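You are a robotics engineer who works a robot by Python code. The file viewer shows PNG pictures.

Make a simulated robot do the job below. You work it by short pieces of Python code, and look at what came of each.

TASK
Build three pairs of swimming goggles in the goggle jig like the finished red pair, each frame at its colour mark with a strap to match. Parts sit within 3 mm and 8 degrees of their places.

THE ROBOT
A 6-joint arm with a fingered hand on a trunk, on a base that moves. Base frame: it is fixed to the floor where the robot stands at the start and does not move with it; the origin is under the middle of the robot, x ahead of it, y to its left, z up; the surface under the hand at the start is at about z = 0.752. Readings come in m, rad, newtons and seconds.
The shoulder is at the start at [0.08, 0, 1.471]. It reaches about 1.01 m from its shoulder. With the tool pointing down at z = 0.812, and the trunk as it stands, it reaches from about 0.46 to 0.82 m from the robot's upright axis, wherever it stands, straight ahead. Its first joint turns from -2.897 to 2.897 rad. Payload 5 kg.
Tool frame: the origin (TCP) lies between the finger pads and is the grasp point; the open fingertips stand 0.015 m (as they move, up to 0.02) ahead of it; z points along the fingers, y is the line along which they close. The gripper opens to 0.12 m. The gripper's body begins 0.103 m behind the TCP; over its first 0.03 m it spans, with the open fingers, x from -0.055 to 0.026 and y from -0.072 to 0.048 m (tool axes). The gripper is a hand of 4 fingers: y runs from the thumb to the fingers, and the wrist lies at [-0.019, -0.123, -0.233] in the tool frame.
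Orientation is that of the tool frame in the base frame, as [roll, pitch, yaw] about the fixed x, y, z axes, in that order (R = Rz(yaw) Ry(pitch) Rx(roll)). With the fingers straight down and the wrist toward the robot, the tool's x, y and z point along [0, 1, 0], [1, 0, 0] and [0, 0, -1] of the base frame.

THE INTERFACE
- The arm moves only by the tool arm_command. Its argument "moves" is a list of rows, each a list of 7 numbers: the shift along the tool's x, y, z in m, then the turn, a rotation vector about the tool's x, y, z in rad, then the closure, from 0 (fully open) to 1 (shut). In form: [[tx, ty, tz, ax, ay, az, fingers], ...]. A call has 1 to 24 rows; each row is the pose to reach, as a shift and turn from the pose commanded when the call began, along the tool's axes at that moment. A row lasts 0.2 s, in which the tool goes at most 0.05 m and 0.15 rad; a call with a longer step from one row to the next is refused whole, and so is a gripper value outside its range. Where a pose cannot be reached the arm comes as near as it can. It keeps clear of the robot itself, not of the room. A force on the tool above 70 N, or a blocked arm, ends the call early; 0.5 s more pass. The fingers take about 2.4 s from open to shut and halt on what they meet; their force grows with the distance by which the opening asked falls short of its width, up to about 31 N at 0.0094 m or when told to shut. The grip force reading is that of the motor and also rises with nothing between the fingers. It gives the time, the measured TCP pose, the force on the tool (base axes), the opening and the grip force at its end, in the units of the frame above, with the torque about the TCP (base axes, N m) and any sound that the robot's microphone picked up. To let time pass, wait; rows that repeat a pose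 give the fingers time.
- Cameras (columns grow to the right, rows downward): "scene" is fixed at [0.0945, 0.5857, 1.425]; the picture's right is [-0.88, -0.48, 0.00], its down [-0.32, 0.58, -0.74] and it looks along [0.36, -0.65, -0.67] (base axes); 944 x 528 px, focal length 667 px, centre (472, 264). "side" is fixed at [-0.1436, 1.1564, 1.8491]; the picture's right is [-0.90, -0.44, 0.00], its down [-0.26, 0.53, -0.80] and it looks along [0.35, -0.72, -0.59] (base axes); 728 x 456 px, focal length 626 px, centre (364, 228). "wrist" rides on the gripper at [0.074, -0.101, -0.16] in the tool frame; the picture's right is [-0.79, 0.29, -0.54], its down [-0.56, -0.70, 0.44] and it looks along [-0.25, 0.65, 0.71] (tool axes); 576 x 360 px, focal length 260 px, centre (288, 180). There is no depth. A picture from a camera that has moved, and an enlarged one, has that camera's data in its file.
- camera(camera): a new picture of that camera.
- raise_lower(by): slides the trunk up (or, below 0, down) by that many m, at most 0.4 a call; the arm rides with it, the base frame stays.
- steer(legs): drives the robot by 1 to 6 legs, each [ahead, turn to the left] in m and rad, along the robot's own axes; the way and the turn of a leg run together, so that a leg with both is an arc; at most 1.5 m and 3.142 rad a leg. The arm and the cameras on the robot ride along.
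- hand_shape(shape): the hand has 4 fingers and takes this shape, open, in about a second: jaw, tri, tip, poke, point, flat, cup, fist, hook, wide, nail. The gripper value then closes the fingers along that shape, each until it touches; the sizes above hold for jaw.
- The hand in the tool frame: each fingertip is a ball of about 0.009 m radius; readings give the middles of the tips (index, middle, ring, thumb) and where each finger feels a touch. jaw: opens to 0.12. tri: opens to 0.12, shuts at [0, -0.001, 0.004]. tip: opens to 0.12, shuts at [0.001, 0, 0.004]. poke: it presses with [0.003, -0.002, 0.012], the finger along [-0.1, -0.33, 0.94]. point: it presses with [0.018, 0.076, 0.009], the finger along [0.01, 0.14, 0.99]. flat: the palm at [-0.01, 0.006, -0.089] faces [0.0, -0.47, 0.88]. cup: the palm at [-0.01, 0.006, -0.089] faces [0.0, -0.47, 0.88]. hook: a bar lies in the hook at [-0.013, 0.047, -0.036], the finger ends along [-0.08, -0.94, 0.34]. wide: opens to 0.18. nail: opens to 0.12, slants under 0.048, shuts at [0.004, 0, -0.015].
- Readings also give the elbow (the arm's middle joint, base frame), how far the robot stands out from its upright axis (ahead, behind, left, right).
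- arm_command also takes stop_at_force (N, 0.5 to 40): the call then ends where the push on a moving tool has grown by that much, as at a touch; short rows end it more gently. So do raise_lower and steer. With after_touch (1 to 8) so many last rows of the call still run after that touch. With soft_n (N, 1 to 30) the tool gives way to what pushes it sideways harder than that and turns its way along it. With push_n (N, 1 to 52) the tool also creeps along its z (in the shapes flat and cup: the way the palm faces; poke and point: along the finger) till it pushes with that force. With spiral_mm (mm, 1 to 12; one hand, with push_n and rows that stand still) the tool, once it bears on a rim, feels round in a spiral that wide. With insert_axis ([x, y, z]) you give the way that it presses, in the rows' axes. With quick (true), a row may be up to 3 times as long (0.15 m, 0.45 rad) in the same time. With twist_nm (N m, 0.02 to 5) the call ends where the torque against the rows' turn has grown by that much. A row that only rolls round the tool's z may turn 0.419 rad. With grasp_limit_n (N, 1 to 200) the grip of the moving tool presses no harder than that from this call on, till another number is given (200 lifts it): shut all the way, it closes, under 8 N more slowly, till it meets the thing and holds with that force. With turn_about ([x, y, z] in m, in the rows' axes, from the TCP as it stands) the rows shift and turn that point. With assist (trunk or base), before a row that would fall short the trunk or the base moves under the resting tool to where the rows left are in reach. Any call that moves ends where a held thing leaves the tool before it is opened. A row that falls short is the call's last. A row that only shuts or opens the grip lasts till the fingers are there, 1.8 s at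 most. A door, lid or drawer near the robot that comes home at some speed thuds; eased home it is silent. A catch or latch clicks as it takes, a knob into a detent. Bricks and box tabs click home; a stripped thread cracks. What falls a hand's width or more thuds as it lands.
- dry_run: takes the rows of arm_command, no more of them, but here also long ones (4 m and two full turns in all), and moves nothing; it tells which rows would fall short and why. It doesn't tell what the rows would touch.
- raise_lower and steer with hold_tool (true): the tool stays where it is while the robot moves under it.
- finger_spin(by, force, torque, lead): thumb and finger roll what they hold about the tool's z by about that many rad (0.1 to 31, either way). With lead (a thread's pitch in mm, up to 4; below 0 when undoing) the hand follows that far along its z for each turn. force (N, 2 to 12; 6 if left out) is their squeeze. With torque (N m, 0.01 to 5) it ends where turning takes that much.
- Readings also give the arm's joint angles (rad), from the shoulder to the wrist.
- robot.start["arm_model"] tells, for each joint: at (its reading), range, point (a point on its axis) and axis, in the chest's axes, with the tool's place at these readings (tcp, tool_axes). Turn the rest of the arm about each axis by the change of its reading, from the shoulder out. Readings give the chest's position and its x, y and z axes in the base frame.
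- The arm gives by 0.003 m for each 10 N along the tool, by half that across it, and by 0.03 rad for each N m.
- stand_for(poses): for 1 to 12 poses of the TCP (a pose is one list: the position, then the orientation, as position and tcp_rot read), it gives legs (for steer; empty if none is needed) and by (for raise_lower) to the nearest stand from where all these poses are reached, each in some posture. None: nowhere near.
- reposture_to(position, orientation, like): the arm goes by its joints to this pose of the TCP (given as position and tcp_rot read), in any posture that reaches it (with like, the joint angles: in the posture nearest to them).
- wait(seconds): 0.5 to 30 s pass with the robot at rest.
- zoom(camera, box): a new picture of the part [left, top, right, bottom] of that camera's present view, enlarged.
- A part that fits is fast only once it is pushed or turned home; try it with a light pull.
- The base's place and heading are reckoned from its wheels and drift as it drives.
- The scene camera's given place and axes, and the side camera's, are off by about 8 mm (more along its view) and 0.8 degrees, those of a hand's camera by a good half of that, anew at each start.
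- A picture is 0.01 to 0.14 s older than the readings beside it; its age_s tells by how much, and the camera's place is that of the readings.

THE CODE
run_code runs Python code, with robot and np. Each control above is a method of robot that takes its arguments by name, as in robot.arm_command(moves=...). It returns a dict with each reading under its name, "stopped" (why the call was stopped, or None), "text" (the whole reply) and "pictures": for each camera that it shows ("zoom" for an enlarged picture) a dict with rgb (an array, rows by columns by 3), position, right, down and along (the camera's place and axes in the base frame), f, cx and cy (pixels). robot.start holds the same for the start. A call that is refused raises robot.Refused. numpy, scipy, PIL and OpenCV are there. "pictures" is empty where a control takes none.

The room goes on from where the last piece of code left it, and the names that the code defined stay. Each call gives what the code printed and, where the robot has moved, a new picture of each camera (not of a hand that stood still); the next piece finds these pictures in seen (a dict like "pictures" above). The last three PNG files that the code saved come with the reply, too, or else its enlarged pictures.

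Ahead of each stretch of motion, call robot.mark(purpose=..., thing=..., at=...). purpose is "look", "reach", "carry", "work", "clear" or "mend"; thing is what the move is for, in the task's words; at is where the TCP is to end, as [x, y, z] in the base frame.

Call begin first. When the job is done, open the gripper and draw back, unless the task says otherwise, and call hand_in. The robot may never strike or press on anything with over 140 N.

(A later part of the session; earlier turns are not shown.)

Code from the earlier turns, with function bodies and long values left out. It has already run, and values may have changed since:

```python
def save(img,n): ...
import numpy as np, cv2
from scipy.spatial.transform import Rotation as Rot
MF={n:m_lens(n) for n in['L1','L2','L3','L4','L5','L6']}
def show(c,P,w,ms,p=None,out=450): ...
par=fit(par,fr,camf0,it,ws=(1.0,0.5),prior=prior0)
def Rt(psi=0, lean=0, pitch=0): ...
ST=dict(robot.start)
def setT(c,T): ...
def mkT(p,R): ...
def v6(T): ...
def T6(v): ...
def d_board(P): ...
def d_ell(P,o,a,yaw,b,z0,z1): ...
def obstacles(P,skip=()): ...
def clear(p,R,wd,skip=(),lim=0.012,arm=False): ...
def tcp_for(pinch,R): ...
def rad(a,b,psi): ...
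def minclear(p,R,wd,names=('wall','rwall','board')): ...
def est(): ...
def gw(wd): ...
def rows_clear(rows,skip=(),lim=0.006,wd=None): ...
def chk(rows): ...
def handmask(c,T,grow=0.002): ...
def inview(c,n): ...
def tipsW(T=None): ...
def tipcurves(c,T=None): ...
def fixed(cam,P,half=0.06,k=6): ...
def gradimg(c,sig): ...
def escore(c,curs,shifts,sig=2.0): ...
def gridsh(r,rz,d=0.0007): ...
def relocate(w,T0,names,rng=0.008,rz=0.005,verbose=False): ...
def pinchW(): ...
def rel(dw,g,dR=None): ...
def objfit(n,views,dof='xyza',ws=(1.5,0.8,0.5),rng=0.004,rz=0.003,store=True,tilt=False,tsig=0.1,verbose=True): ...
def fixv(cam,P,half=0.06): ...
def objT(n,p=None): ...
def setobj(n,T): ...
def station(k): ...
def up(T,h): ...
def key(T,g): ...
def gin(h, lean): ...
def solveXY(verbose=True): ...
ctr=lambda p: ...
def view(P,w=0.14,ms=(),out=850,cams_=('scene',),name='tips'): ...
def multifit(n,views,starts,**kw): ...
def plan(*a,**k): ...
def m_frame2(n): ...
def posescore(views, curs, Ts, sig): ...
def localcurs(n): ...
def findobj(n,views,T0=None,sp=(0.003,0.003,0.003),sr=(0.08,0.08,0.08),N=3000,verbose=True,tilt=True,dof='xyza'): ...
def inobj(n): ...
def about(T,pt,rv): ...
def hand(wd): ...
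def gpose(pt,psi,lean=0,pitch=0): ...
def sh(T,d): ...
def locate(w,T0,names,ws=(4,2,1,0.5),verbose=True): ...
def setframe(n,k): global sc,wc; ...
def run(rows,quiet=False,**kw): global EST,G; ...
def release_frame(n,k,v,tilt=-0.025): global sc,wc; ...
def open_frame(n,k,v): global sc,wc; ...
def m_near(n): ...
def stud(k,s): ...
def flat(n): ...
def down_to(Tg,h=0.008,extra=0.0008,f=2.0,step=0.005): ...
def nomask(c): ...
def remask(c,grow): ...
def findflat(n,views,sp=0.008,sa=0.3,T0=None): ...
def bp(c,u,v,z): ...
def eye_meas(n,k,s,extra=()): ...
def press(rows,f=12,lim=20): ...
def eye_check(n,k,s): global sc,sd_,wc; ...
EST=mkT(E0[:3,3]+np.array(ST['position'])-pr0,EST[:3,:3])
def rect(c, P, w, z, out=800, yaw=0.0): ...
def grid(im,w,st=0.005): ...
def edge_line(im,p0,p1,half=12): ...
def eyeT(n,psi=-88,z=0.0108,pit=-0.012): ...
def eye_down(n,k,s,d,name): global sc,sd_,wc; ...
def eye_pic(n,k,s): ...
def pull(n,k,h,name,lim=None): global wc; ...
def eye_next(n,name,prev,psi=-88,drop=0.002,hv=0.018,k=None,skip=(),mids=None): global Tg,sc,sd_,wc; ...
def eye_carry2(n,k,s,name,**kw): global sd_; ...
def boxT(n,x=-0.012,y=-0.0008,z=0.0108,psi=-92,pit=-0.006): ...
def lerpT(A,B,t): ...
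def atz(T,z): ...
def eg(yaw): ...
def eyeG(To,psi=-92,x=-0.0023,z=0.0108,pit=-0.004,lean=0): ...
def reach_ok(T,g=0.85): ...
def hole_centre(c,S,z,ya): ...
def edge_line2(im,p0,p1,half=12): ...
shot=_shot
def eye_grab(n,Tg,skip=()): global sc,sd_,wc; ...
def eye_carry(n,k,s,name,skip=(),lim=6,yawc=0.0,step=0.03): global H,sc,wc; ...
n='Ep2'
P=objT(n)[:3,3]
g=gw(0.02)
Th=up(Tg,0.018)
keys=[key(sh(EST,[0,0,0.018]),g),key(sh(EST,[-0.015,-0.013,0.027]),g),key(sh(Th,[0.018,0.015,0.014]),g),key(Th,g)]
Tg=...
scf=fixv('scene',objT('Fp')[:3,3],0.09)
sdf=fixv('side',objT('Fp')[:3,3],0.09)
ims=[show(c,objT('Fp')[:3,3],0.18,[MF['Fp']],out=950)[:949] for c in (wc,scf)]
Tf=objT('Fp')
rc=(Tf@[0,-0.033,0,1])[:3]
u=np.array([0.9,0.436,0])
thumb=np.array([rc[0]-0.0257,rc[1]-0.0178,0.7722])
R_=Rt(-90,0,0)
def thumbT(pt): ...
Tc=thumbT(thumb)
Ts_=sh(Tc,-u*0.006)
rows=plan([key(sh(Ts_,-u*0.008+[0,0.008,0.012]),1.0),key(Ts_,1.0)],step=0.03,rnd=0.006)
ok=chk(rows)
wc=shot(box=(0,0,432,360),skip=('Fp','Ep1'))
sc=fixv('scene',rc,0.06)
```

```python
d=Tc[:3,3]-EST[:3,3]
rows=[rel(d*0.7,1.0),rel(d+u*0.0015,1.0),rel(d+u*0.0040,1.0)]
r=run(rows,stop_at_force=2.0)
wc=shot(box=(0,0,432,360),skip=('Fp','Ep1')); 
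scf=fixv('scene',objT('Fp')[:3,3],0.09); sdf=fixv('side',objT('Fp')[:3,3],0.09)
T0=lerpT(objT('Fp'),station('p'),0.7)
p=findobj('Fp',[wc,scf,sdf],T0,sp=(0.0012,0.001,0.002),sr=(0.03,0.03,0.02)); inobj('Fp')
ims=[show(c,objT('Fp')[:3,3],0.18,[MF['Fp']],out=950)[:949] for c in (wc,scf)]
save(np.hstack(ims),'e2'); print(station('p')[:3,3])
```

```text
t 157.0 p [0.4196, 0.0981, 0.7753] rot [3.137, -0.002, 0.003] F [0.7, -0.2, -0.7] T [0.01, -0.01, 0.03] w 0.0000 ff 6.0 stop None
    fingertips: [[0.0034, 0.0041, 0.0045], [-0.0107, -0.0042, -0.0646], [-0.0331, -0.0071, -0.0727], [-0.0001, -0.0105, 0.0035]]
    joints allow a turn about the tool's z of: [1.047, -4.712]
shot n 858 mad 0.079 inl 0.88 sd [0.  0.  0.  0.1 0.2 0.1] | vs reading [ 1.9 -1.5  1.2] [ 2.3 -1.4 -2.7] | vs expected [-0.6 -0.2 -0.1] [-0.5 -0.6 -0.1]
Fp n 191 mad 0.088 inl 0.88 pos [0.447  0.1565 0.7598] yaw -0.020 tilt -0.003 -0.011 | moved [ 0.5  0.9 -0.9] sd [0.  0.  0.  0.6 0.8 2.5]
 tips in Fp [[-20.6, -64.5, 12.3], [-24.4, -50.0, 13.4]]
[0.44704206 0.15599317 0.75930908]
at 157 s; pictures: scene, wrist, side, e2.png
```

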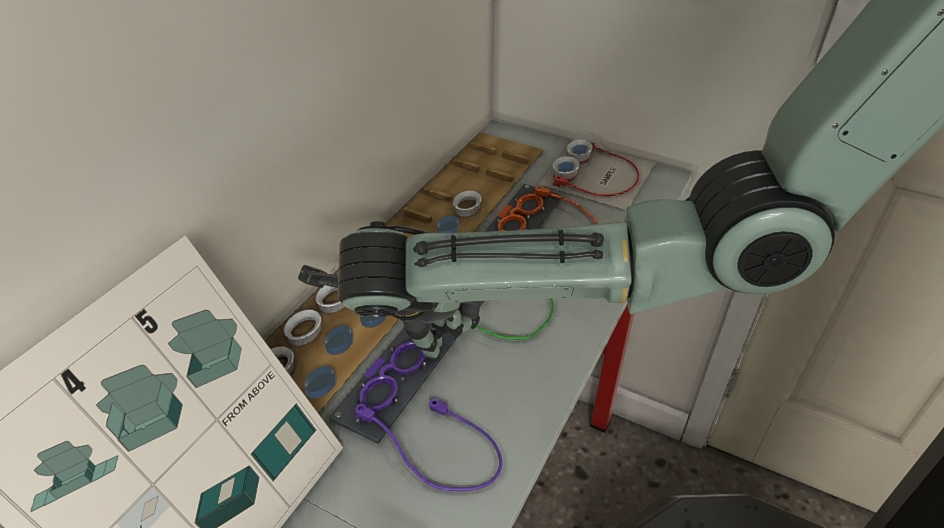

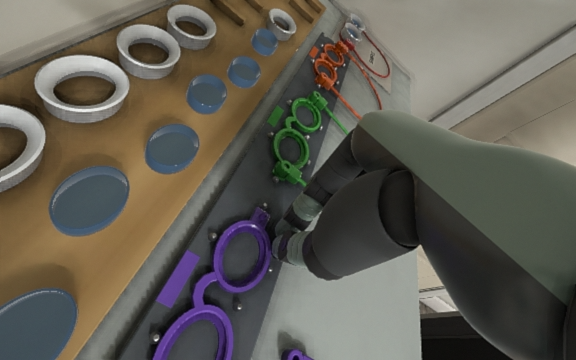

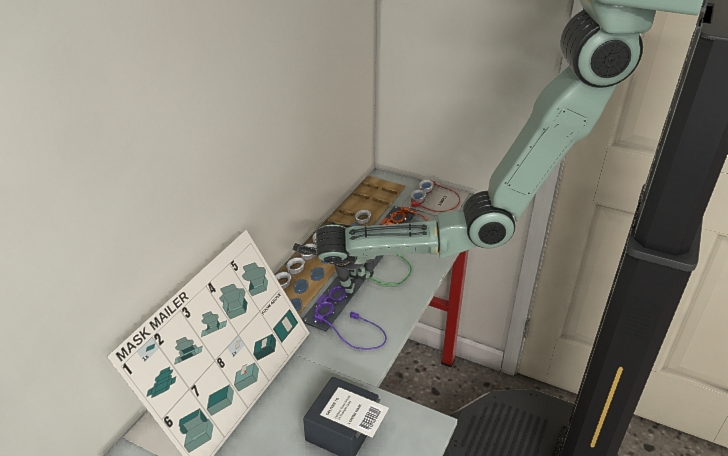

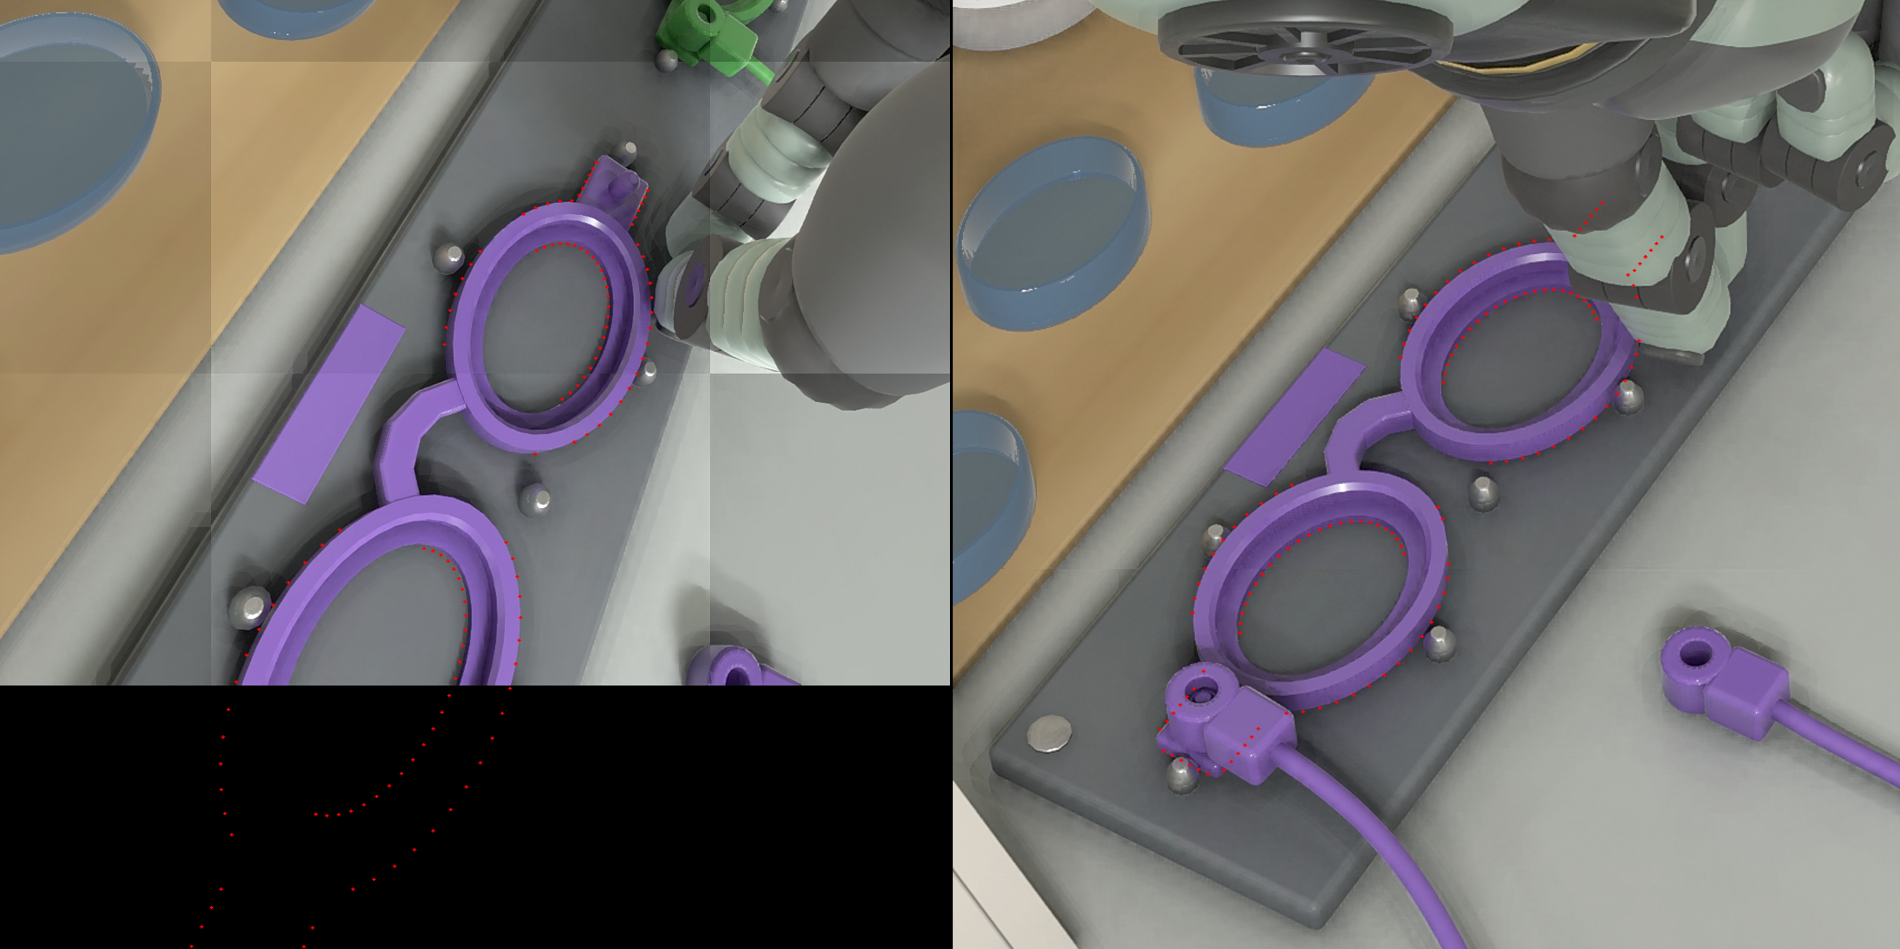

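```python
flat('Fp'); objfit('Fp',[wc,scf],rng=0,ws=(0.8,0.5),dof='xyza')
setobj('Ep1',stud('p',1)); par['Ep1a']=par['Fpa']-0.06
n='Ep2'; P=objT(n)[:3,3]; g=gw(0.02)
findflat(n,[fixv('scene',P,0.05),fixv('side',P,0.05)],sp=0.001,sa=0.03)
Tg=eyeG(objT(n),-92,x=-0.0028,pit=0.0); Th=up(Tg,0.016)
rows=plan([key(sh(EST,[-0.010,0.002,0.014]),gw(0.005)),key(sh(Th,[0.008,-0.02,0.010]),g),key(Th,g)],step=0.03,rnd=0.006)
ok=chk(rows); print(len(rows),ok); rows_clear(rows,lim=0.004)
robot.mark(purpose='reach',thing='purple strap',at=[float(v) for v in Tg[:3,3]])
r=run(rows)
wc=shot(box=(0,0,432,360),skip=(n,))
sc=fixv('scene',P,0.06); sd_=fixv('side',P,0.06)
findflat(n,[wc,sc,sd_],sp=0.001,sa=0.03)
Tg=eyeG(objT(n),-92,x=-0.0028,pit=0.0); print(np.round((Tg[:3,3]-EST[:3,3])*1000,1), Rot.from_matrix(Tg[:3,:3]@EST[:3,:3].T).as_rotvec())
if abs(ST['fingertips'][0][1]-ST['fingertips'][3][1])>0.035 and np.linalg.norm((Tg[:3,3]-EST[:3,3])[:2])<0.004:
    r=eye_grab(n,Tg)
```

```text
Fp n 120 mad 0.077 inl 0.93 x=0.4470(-0.0,sd0.0) y=0.1567(+0.1,sd0.1) z=0.7598(+0.0,sd0.1) a=-0.0199(+0.4,sd0.6)
Ep2 n 114 mad 0.049 inl 0.96 pos [0.3801 0.1683 0.7508] yaw -0.020 tilt -0.000 -0.000 | moved [ 0.3 -0.4  0. ] sd [0.  0.  4.5]
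5 True
t 158.6 p [0.376, 0.169, 0.781] rot [-3.141, 0.001, -0.049] F [0.3, 0.6, -0.4] T [-0.02, -0.01, -0.01] w 0.0197 ff 0.2 stop None
    fingertips: [[0.0006, 0.0183, 0.0041], [-0.0111, -0.0033, -0.0555], [-0.0336, -0.0096, -0.0662], [0.0002, -0.0197, 0.0029]]
    joints allow a turn about the tool's z of: [0.873, -4.887]
shot n 864 mad 0.081 inl 0.86 sd [0.  0.  0.  0.1 0.2 0.1] | vs reading [ 1.2 -0.5  0.8] [-0.1 -1.8 -1.6] | vs expected [0.3 0.  0.2] [ 0.5 -0.8  4.4]
Ep2 n 94 mad 0.043 inl 0.95 pos [0.3802 0.1685 0.7508] yaw -0.013 tilt 0.000 0.000 | moved [ 0.   0.1 -0. ] sd [0.  0.  4.1]
[ -0.3   0.1 -16.2] [-0.0005162   0.00078598  0.00266328]
t 160.3 p [0.3748, 0.1698, 0.7664] rot [-3.139, 0.003, -0.049] F [1.0, 0.4, 0.8] T [0.0, -0.01, 0.01] w 0.0205 ff 0.0 stop stopped in row 6: the force on the tool changed by as much as was asked; the commanded pose now lies on the row's line, as far along as the tool got
    fingertips: [[0.0006, 0.0183, 0.0041], [-0.0111, -0.0033, -0.0555], [-0.0336, -0.0096, -0.0662], [0.0002, -0.0197, 0.0029]]
    touch: [[0.005, 0.0205, 0.0162], -, -, -]
    joints allow a turn about the tool's z of: [0.873, -4.887]
    stopped in row 6: the force on the tool changed by as much as was asked; the commanded pose now lies on the row's line, as far along as the tool got
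t 162.0 p [0.3733, 0.1682, 0.7666] rot [3.136, 0.008, -0.048] F [-0.5, 0.6, 1.8] T [0.06, -0.01, 0.0] w 0.0070 ff 5.2 stop None
    mean force: [-0.23, -0.69, 2.56]
    fingertips: [[0.0032, 0.0105, 0.0059], [-0.0109, -0.005, -0.0624], [-0.0335, -0.0085, -0.0722], [0.0, -0.0147, 0.0025]]
    touch: [[0.003, 0.004, 0.0057], -, -, [0.0008, -0.0081, 0.0061]]
    joints allow a turn about the tool's z of: [0.873, -4.887]
shot n 757 mad 0.076 inl 0.87 sd [0.  0.  0.  0.1 0.2 0.1] | vs reading [ 2.7 -0.2  0.9] [ 1.5 -1.5 -3. ] | vs expected [1.6 0.3 0.1] [ 1.5 -1.5 -3. ]
Ep2 n 65 mad 0.098 inl 0.97 pos [0.3805 0.1689 0.7508] yaw 0.042 tilt 0.021 0.015 | moved [ 0.3  0.5 -0. ] sd [0.  0.1 6. ]
 tips in Ep2 [[-2.5, -11.3, 11.0], [-3.3, 14.2, 13.8]] touch [-2.1 -4.8 11.1] touch [-3.1  7.4 10.4]
at 162 s; pictures: scene, wrist, side, tips.png
```

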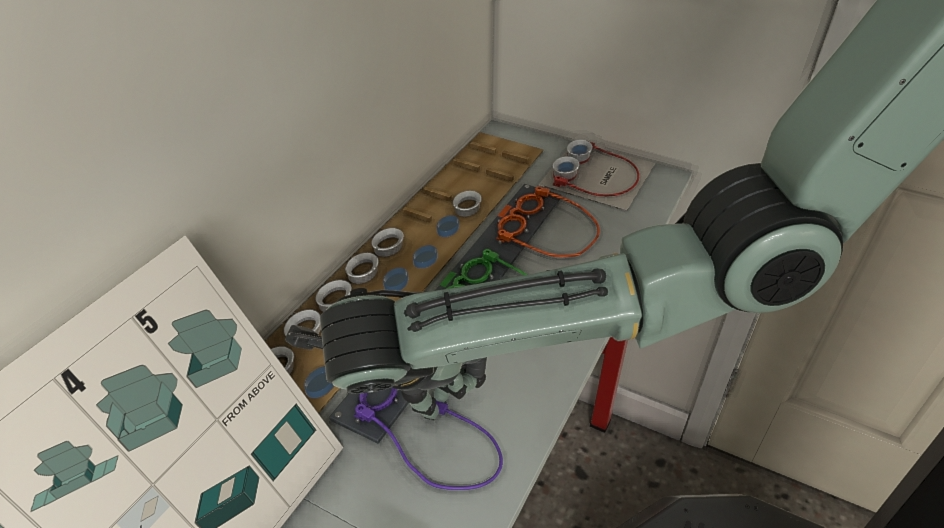

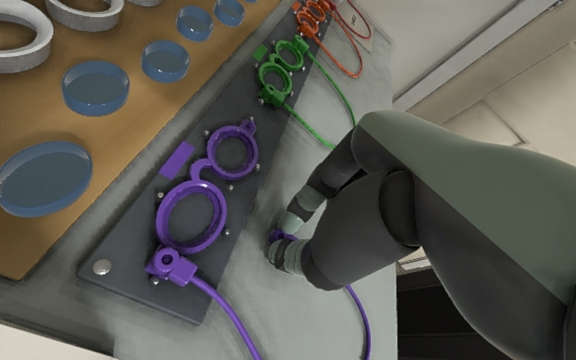

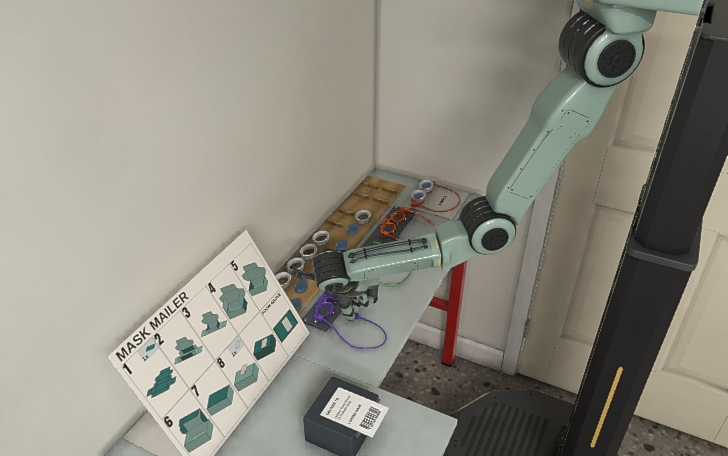

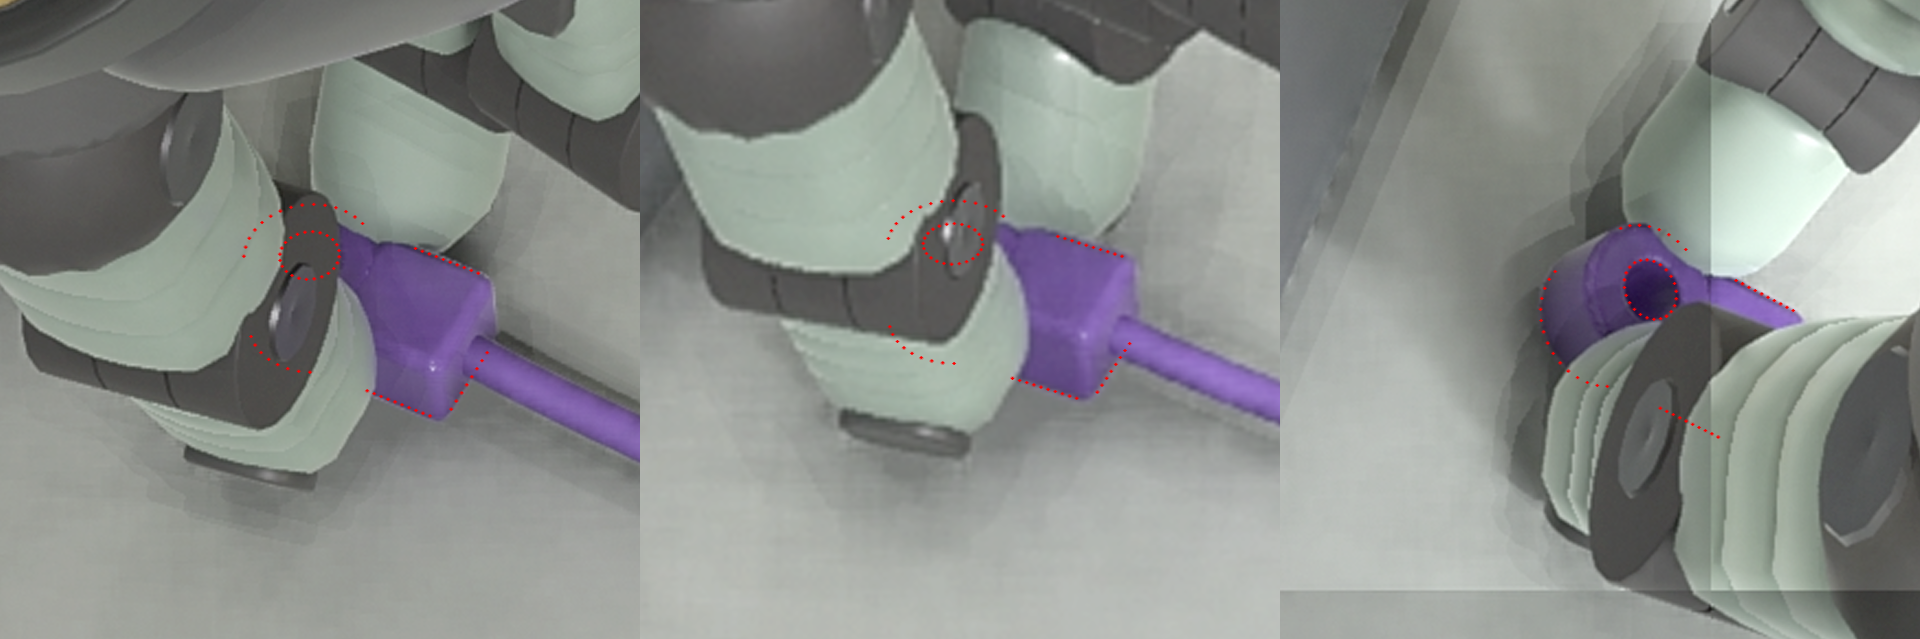

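```python
r=eye_carry('Ep2','p',-1,'purple strap',yawc=0.0,step=0.036)
sd_=fixv('side',objT('Ep2')[:3,3],0.05)
flat('Fp'); objfit('Fp',[wc,fixv('scene',objT('Fp')[:3,3],0.09)],rng=0,ws=(0.8,0.5),dof='xya')
print('pred',np.round((objT('Ep2')[:3,3]-stud('p',-1)[:3,3])*1000,1))
vs=[remask(wc,-0.0005),remask(sc,-0.001),remask(sd_,-0.001)]
p=findobj('Ep2',vs,sp=(0.0008,0.001,0.001),sr=(0.08,0.1,0.08))
print('eye-stud',np.round((objT('Ep2')[:3,3]-stud('p',-1)[:3,3])*1000,1)); inobj('Ep2')
view(objT('Ep2')[:3,3]+[-0.003,0,0.002],0.05,[MF['Ep2'],MF['Fp']],cams_=(sc,sd_),out=640)
```

```text
6 True
t 163.7 p [0.4396, 0.0885, 0.7913] rot [3.14, 0.007, -0.112] F [0.4, -0.5, -0.1] T [0.01, 0.01, -0.02] w 0.0090 ff 5.9 stop None
    fingertips: [[0.0019, 0.0108, 0.0049], [-0.0113, -0.0018, -0.0694], [-0.034, -0.0065, -0.0768], [0.0004, -0.0153, 0.0028]]
    touch: [[0.0019, 0.0041, 0.0056], -, -, [0.0009, -0.0079, 0.0064]]
    joints allow a turn about the tool's z of: [1.047, -4.887]
shot n 888 mad 0.067 inl 0.90 sd [0.1 0.  0.  0.1 0.2 0.1] | vs reading [ 2.4 -0.1  1.4] [-0.5 -1.8 -2.8] | vs expected [0.9 0.4 0.5] [ 2.  -1.7 -1.8]
Fp n 121 mad 0.082 inl 0.94 x=0.4470(+0.0,sd0.0) y=0.1566(-0.0,sd0.0) a=-0.0198(+0.1,sd0.7)
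pred [ 1.   0.4 13.3]
Ep2 n 66 mad 0.068 inl 0.88 pos [0.4466 0.0886 0.7751] yaw -0.006 tilt 0.026 -0.031 | moved [-0.  -0.5 -0.9] sd [ 0.1  0.2  0.1 13.1 22.5 15.8]
eye-stud [ 1.  -0.1 12.3]
 tips in Ep2 [[-3.4, -10.8, 13.1], [-2.0, 15.3, 14.4]] touch [-2.7 -4.2 12.2] touch [-2.5  7.8 11. ]
at 164 s; pictures: scene, wrist, side, tips.png
```

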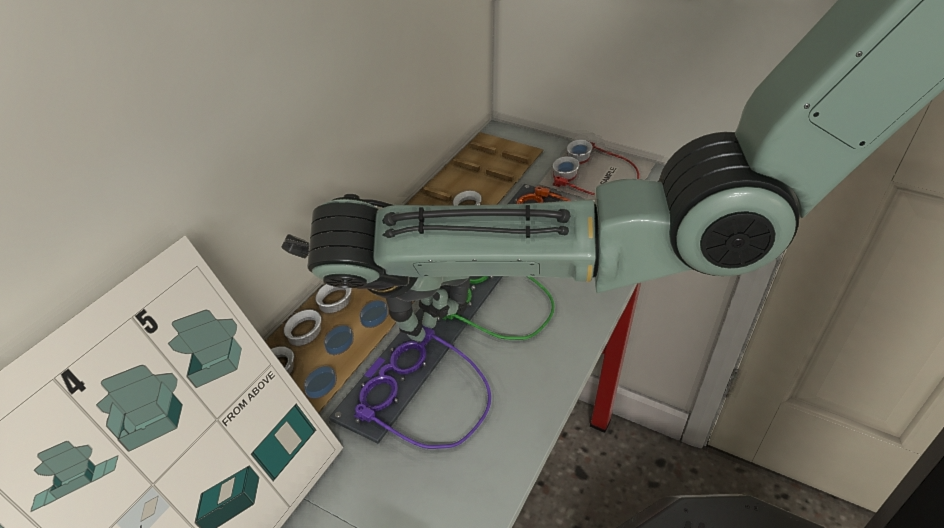

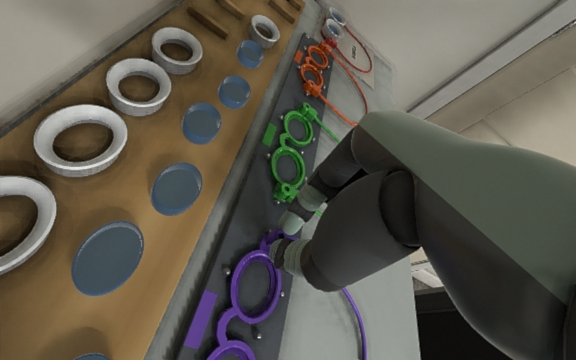

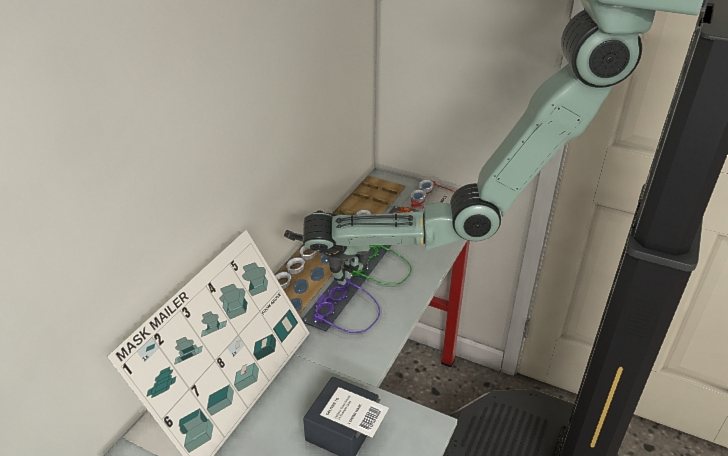

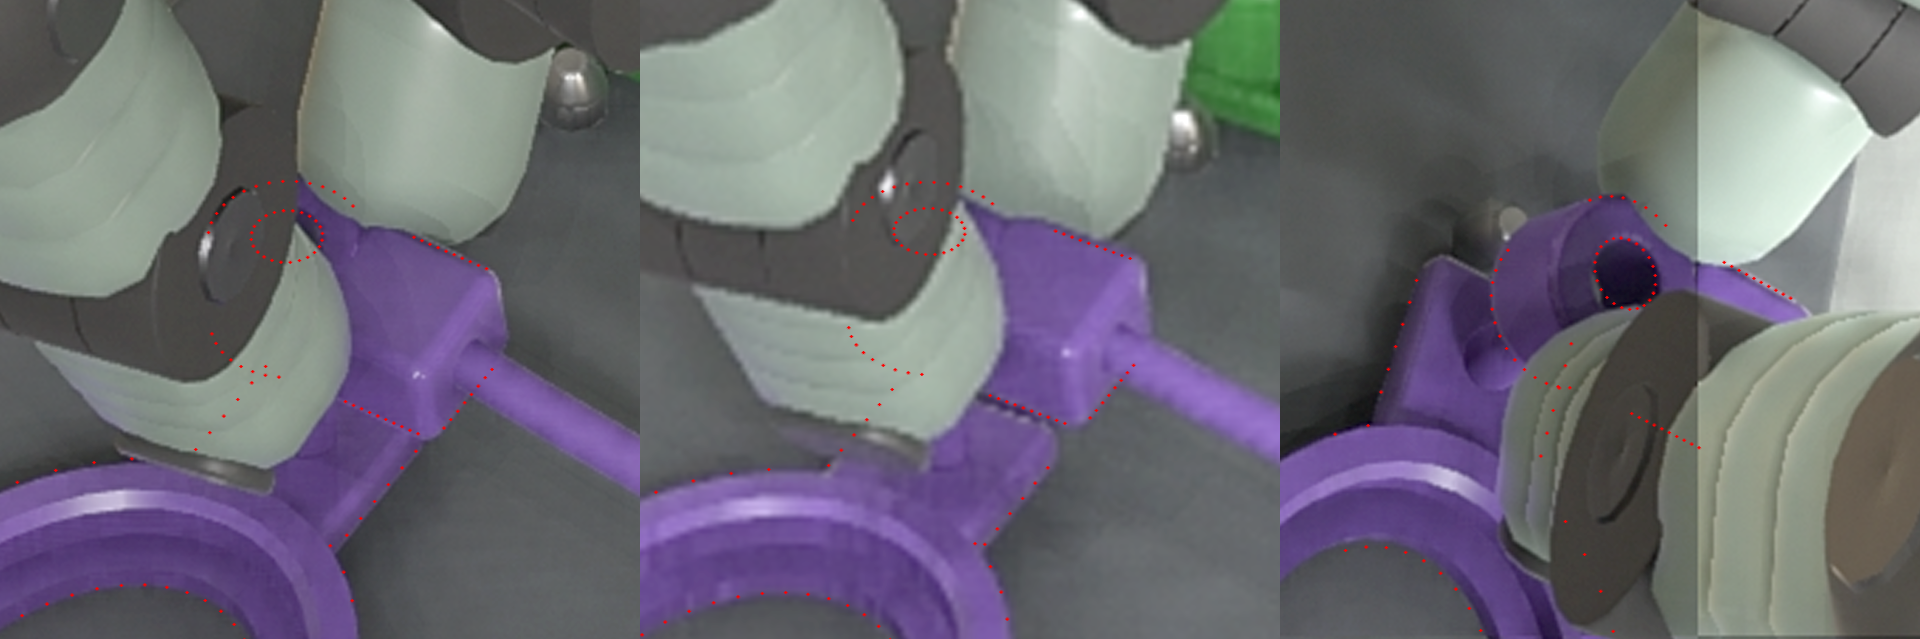

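```python
eye_down('Ep2','p',-1,[-0.7,0.0,-12.2],'purple strap')
inobj('Fp'); print(ST.get('heard'))
if ST.get('heard') is None and abs(par['Ep2a']-par['Fpa'])<0.08 and objT('Ep2')[2,3]-stud('p',-1)[2,3]<0.0025:
    r=press([rel([0,0,0],1.0)]*4,7,8)
    eye_check('Ep2','p',-1); eye_pic('Ep2','p',-1)
```

```text
t 165.2 p [0.4406, 0.0887, 0.7769] rot [3.14, 0.007, -0.112] F [-0.8, 0.3, 3.0] T [0.02, -0.02, -0.01] w 0.0090 ff 6.1 stop None
    fingertips: [[0.0019, 0.0108, 0.0049], [-0.0113, -0.0018, -0.0694], [-0.034, -0.0065, -0.0768], [0.0004, -0.0153, 0.0028]]
    touch: [[0.0014, 0.0043, 0.0054], -, -, [0.0009, -0.0088, 0.0056]]
    joints allow a turn about the tool's z of: [1.047, -4.538]
shot n 864 mad 0.069 inl 0.89 sd [0.  0.  0.  0.1 0.2 0.1] | vs reading [ 0.2 -0.1  2.7] [-1.  -2.4 -3. ] | vs expected [-0.5  0.2 -0.2] [-0.6 -0.5 -0.2]
Fp n 107 mad 0.088 inl 0.91 x=0.4470(+0.0,sd0.0) y=0.1567(+0.1,sd0.0) a=-0.0185(+1.3,sd0.7)
pred eye-stud [-0.4  0.  -0.8]
Ep2 n 75 mad 0.088 inl 0.92 x=0.4457(-0.0,sd0.1) y=0.0890(+0.3,sd0.2) z=0.7633(-0.5,sd0.1) a=-0.0363(-17.8,sd10.9) rx=0.0054(+5.4,sd18.5) ry=-0.0391(-39.1,sd13.1)
eye-stud [-0.   0.3  0.5] yaw rel -0.018
 tips in Fp [[-4.1, -79.2, 14.9], [-3.1, -53.0, 16.9]] touch [ -4.  -72.6  14.4] touch [ -3.2 -59.6  14.1]
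None
t 166.1 p [0.4396, 0.0903, 0.7777] rot [3.138, 0.004, -0.114] F [-0.8, -1.2, 4.8] T [0.03, -0.02, -0.03] w 0.0072 ff 7.9 stop None
    mean force: [-0.26, -0.3, 4.37]
    fingertips: [[0.0021, 0.0118, 0.0045], [-0.0113, -0.0018, -0.0694], [-0.034, -0.0065, -0.0768], [0.0001, -0.0137, 0.0036]]
    touch: [[0.0024, 0.0046, 0.0056], -, -, [0.0001, -0.0073, 0.0051]]
    joints allow a turn about the tool's z of: [1.047, -4.538]
    heard: snap
went [-1.   1.6  0.8] HEARD snap
shot n 844 mad 0.068 inl 0.89 sd [0.  0.  0.  0.1 0.2 0.1] | vs reading [ 1.8 -1.4  0.8] [ 1.7 -0.8 -1.2] | vs expected [ 1.5 -1.3 -1.9] [ 1.7 -0.8 -1.2]
Fp n 103 mad 0.082 inl 0.95 x=0.4469(-0.1,sd0.0) y=0.1567(-0.0,sd0.0) a=-0.0163(+2.2,sd0.7)
Ep2 n 75 mad 0.094 inl 0.85 x=0.4456(-0.2,sd0.1) y=0.0885(-0.2,sd0.2) z=0.7626(-0.2,sd0.1) a=-0.0570(-40.7,sd12.1) rx=0.0237(+23.7,sd20.7) ry=-0.0094(-9.4,sd12.2)
eye-stud [-0.2 -0.2 -0.2] yaw rel -0.041
at 166 s; pictures: scene, wrist, side, tips.png
```

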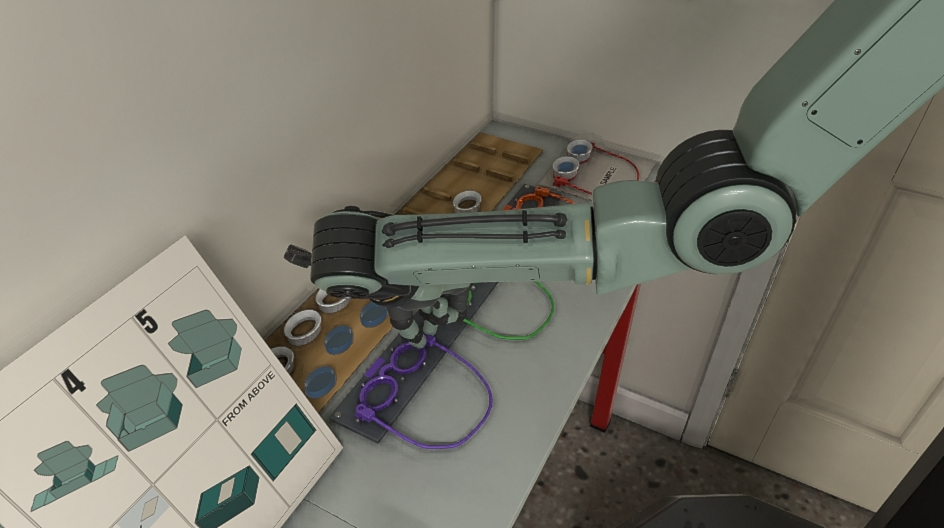

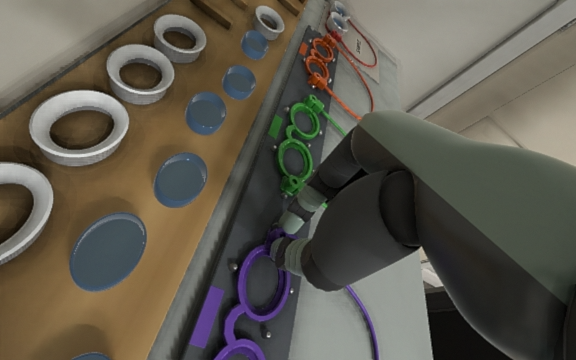

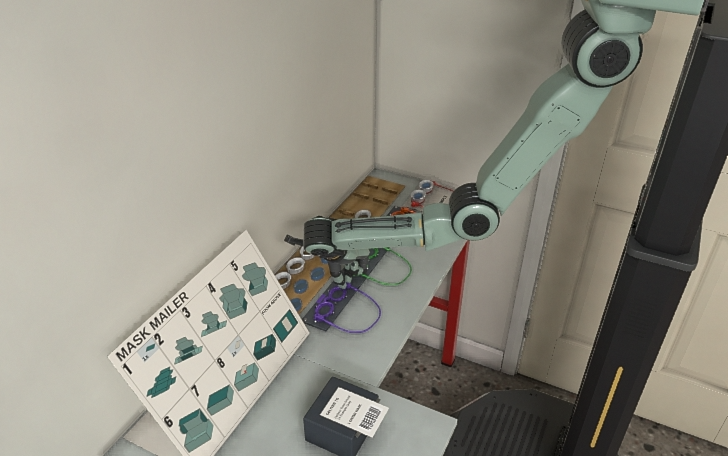

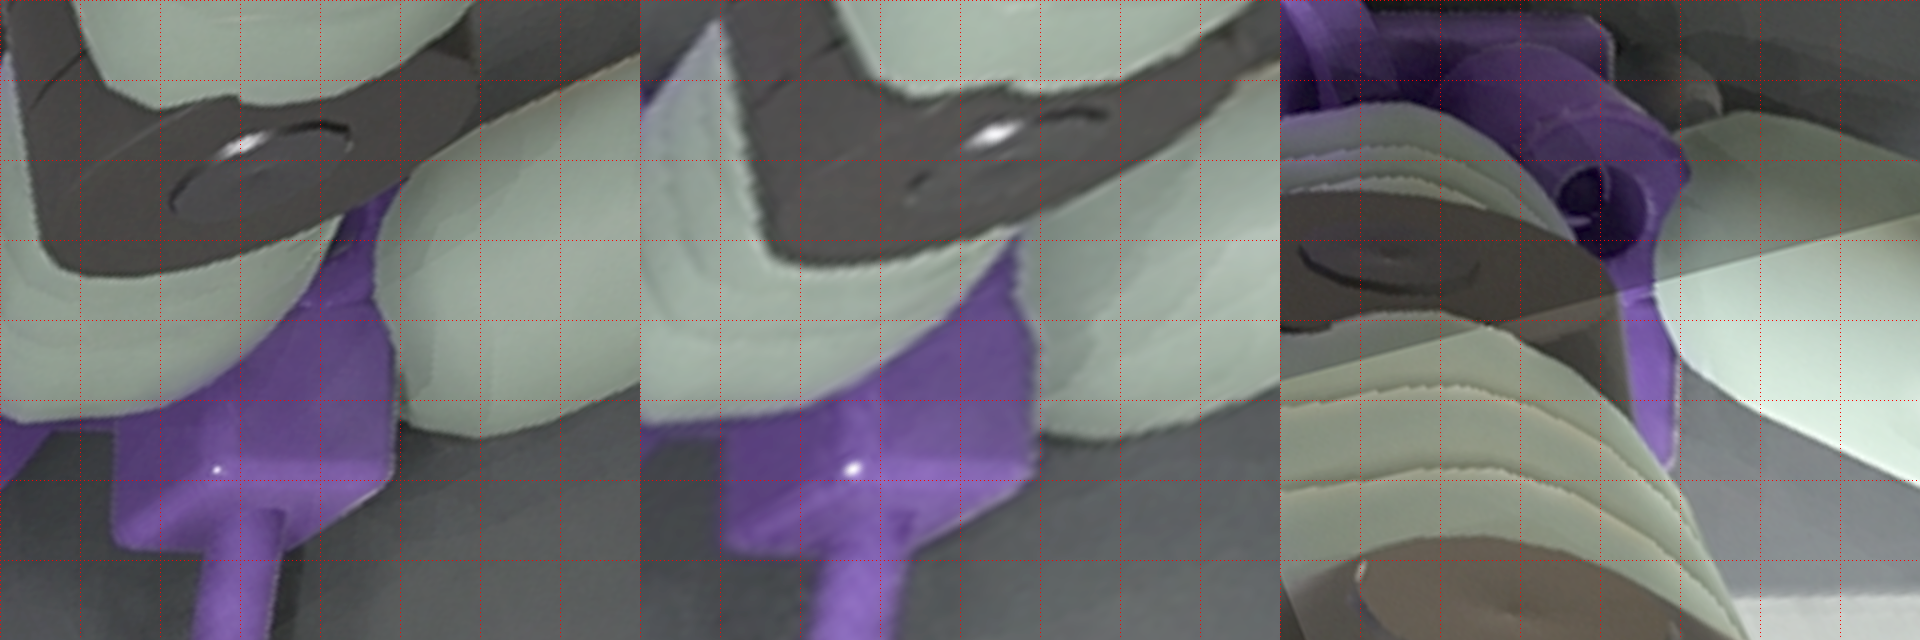

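```python
pull('Ep2','p',0.0046,'purple strap')
def ring(k,s,h=0.002): return objT('F'+k)@T6(np.array([0,s*0.033,h,0,0,0]))
for n in ['L%d'%i for i in range(1,7)]+['S%d'%i for i in range(1,7)]: print(n,np.round(objT(n)[:3,3],4),'%.3f'%par[n+'a'])
print({k:round(float(v),4) for k,v in par.items() if not (k[0] in 'LSFEM' and (k[1].isdigit() or k[1] in 'ogp'))})
for n in ('L1','L3','L5','L6'):
    for psi in (0,-12,12):
        T=objT(n)@gpose([0,0,0.0112],psi); print(n,psi,clear(T[:3,3],T[:3,:3],0.039,skip=(n,),lim=0.012),reach_ok(T))
```

```text
t 166.7 p [0.4407, 0.088, 0.7762] rot [3.137, 0.007, -0.116] F [0.2, -1.2, 0.0] T [0.02, -0.01, -0.01] w 0.0071 ff 7.6 stop None
    fingertips: [[0.0021, 0.0118, 0.0045], [-0.0113, -0.0018, -0.0694], [-0.034, -0.0065, -0.0768], [0.0001, -0.0137, 0.0036]]
    touch: [[0.0024, 0.0052, 0.0061], -, -, [0.0013, -0.0072, 0.0061]]
    joints allow a turn about the tool's z of: [1.047, -4.712]
shot n 853 mad 0.068 inl 0.88 sd [0.  0.  0.  0.1 0.2 0.1] | vs reading [0.6 0.8 3.4] [ 2.7 -2.3  1.3] | vs expected [-1.2  2.2  2.7] [0.3 1.6 0.4]
Fp n 115 mad 0.085 inl 0.93 x=0.4469(+0.0,sd0.0) y=0.1567(-0.0,sd0.1) z=0.7598(-0.1,sd0.1) a=-0.0165(-0.1,sd0.9) rx=0.0003(+0.3,sd1.3) ry=-0.0070(-7.0,sd3.1)
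Ep2 n 52 mad 0.036 inl 0.94 x=0.4454(-0.2,sd0.1) y=0.0886(+0.0,sd0.2) z=0.7628(+0.2,sd0.1) a=-0.0605(-3.5,sd10.8) rx=0.0205(-3.3,sd22.1) ry=0.0050(+14.5,sd12.5)
part in frame [-3.600e-01 -6.811e+01  3.020e+00  2.000e-02  1.000e-02 -4.000e-02]
L1 [0.5228 0.2097 0.7553] -0.021
L2 [0.5455 0.1409 0.7553] 0.056
L3 [0.5321 0.0782 0.7553] -0.052
L4 [0.5433 0.0057 0.7553] 0.055
L5 [ 0.5326 -0.0597  0.7553] -0.058
L6 [ 0.5399 -0.1419  0.7553] -0.001
S1 [0.589  0.2181 0.7553] 0.024
S2 [0.5999 0.1474 0.7553] 0.054
S3 [0.6001 0.0784 0.7553] -0.048
S4 [0.6003 0.0095 0.7553] 0.057
S5 [ 0.6005 -0.0595  0.7553] -0.047
S6 [ 0.5405 -0.2077  0.7553] 0.039
Traceback (most recent call last):
  File "code135", line 4, in <module>
    print({k:round(float(v),4) for k,v in par.items() if not (k[0] in 'LSFEM' and (k[1].isdigit() or k[1] in 'ogp'))})
                   ~~~~~^^^
TypeError: float() argument must be a string or a real number, not 'dict'
at 167 s; pictures: scene, wrist, side, pull.png
```

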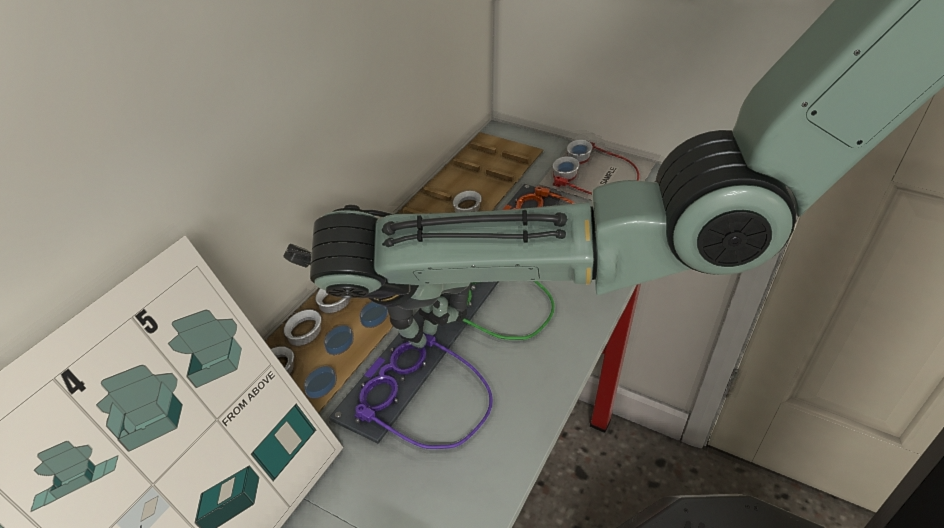

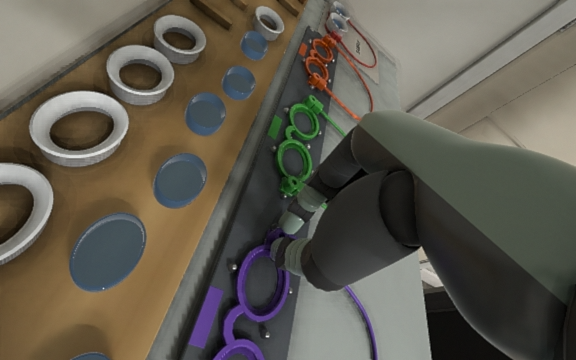

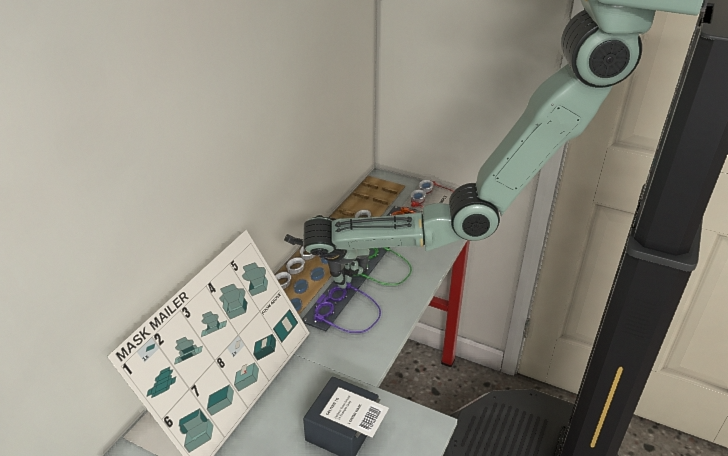

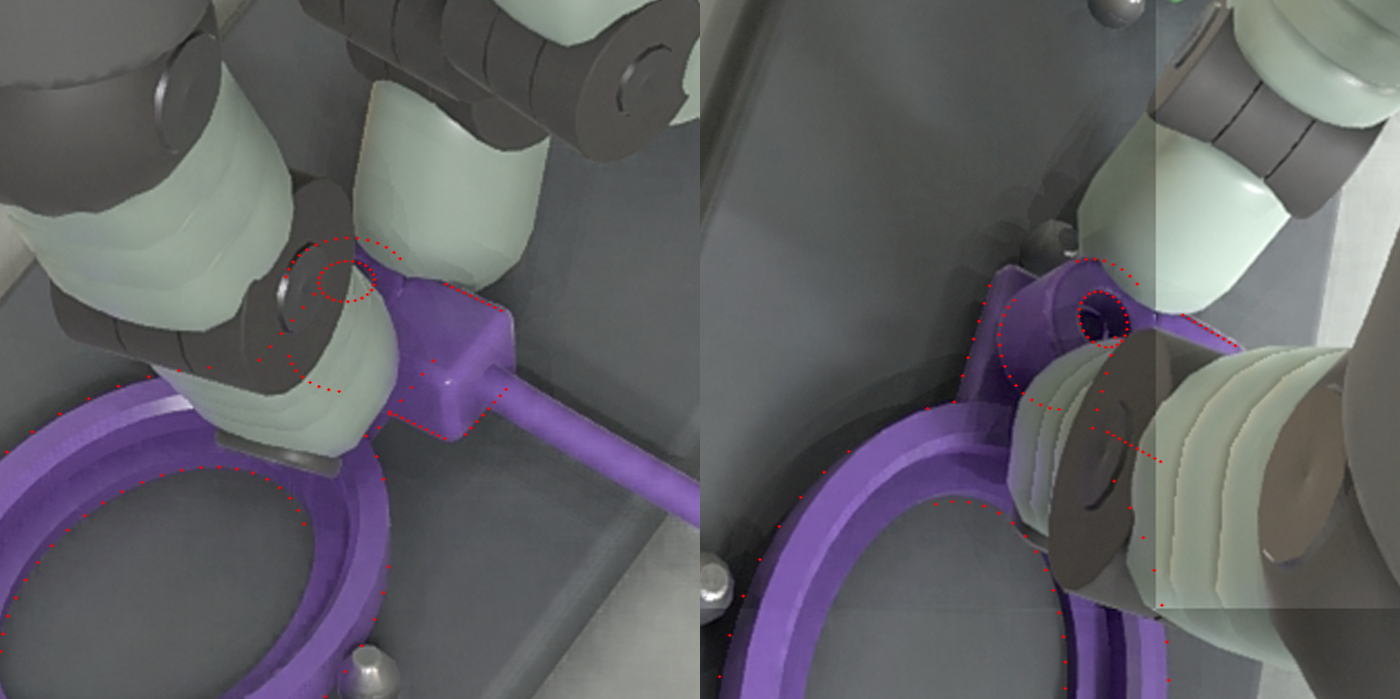

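```python
pull('Ep2','p',0.0016,'purple strap')
print({k:round(float(v),4) for k,v in par.items() if not isinstance(v,dict) and np.ndim(v)==0 and not (k[0] in 'LSFEM' and len(k)>1 and (k[1].isdigit() or k[1] in 'ogp'))})
for n in ('L1','L3','L5','L6'):
    for psi in (0,-12,12):
        T=objT(n)@gpose([0,0,0.0117],psi); print(n,psi,clear(T[:3,3],T[:3,:3],0.039,skip=(n,),lim=0.012),reach_ok(T))
```

```text
t 167.1 p [0.4399, 0.0898, 0.7786] rot [3.137, 0.007, -0.116] F [0.7, -1.0, -0.3] T [0.03, 0.02, 0.0] w 0.0071 ff 7.8 stop None
    fingertips: [[0.0018, 0.0112, 0.0051], [-0.0113, -0.0018, -0.0694], [-0.034, -0.0065, -0.0768], [0.0001, -0.0137, 0.0036]]
    touch: [[0.0029, 0.0058, 0.0061], -, -, [0.0007, -0.0071, 0.0063]]
    joints allow a turn about the tool's z of: [1.047, -4.712]
shot n 847 mad 0.065 inl 0.90 sd [0.  0.  0.  0.1 0.2 0.1] | vs reading [ 1.5 -1.   3. ] [ 2.5 -2.6  1.7] | vs expected [ 0.9 -1.8 -0.5] [-0.2 -0.2  0.4]
Fp n 108 mad 0.095 inl 0.98 x=0.4469(+0.0,sd0.0) y=0.1567(-0.0,sd0.1) z=0.7607(+0.9,sd0.1) a=-0.0165(-0.2,sd1.0) rx=-0.0100(-10.0,sd1.5) ry=-0.0029(-2.9,sd3.3)
Ep2 n 47 mad 0.065 inl 0.89 x=0.4456(-0.0,sd0.1) y=0.0886(+0.1,sd0.2) z=0.7645(+1.9,sd0.1) a=-0.0610(-4.0,sd12.2) rx=0.0219(-1.9,sd22.5) ry=-0.0078(+1.7,sd12.4)
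part in frame [-2.600e-01 -6.814e+01  3.100e+00  3.000e-02 -0.000e+00 -4.000e-02]
{'ztray': 0.7558, 'La': 0.0223, 'Lb': 0.0164, 'Lh': 0.0112, 'La0': 0.0225, 'Lb0': 0.0164, 'Lh0': 0.0011, 'Sa': 0.0285, 'Sb': 0.0225, 'Sh': 0.0149, 'Sh2': 0.015, 'Sa0': 0.026, 'Sb0': 0.02, 'Fd': 0.0329, 'Fa': 0.0271, 'Fb': 0.0209, 'Fh': 0.0056, 'Fai': 0.0188, 'Fbi': 0.013, 'Ja': 0.0029, 'Jx': 0.4476, 'Jy': -0.0339, 'Jz': 0.7593, 'Jd': 0.1899, 'Mx0': 0.0248, 'Mx1': 0.0352, 'Mw': 0.0172, 'Wr': 0.004, 'Wh': 0.0005, 'Wy': 0.2718, 'Wx': 0.027, 'Px': 0.0247, 'Py': 0.033, 'Pex': 0.0, 'Pey': 0.0787, 'Pcx': -0.013, 'Pr': 0.0014, 'Ph': 0.0051, 'Er': 0.0061, 'Eh': 0.0102, 'Ei': 0.0028, 'Ew': 0.0051, 'El': 0.0164, 'ztab': 0.7508, 'cscene0': 0.0042, 'cscene1': 0.0002, 'cscene2': 0.0022, 'cscene3': -0.0065, 'cscene4': -0.0081, 'cscene5': -0.0068, 'cside0': -0.0063, 'cside1': 0.0041, 'cside2': 0.0026, 'cside3': -0.0008, 'cside4': 0.001, 'cside5': 0.0149, 'cwrist0': -0.0039, 'cwrist1': 0.0024, 'cwrist2': 0.0066, 'cwrist3': 0.0022, 'cwrist4': -0.0041, 'cwrist5': 0.0016, '_n': 3449.0, '_mad': 0.0444, '_in': 0.9585, 'tipr': 0.009, 'thr': 0.01, 'zfr': 0.7659, 'dtray': 0.0035, 'Ur': 0.0022, 'Uh': 0.003, 'Uy': 0.068, 'Tw': 0.007, 'Tl': 0.075, 'Th': 0.003, 'Sr1rx': -0.0007, 'Sr1ry': 0.0007, 'Sr1a': 0.0148, 'Sr1x': 0.433, 'Sr1y': -0.3772, 'Sr1z': 0.7612, 'Sr2rx': -0.0011, 'Sr2ry': 0.0017, 'Sr2a': 0.0122, 'Sr2x': 0.4332, 'Sr2y': -0.4434, 'Sr2z': 0.761, 'Frrx': 0.0, 'Frry': 0.0, 'Fra': 0.0, 'Frx': 0.433, 'Fry': -0.4103, 'Frz': 0.7552, 'Er1rx': 0.0019, 'Er1ry': 0.0018, 'Er1a': -0.025, 'Er1x': 0.4335, 'Er1y': -0.3439, 'Er1z': 0.7581}
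L1 0 surf/nail:-3.1 S1/idx:2.0 ok
L1 -12 surf/nail:-3.1 S1/idx:4.2 ok
L1 12 surf/nail:-3.1 S1/idx:1.8 ok
L3 0 surf/nail:-0.3 S3/idx:2.6 ok
L3 -12 surf/nail:-0.3 S3/idx:4.1 ok
L3 12 surf/nail:-0.3 S3/idx:3.3 ok
L5 0 surf/nail:-0.3 S5/idx:2.6 ok
L5 -12 surf/nail:-0.3 S5/idx:4.1 ok
L5 12 surf/nail:-0.3 S5/idx:3.2 ok
L6 0 surf/nail:-0.3 ok
L6 -12 surf/nail:-0.3 ok
L6 12 surf/nail:-0.3 ok
at 167 s; pictures: scene, wrist, side, pull.png
```

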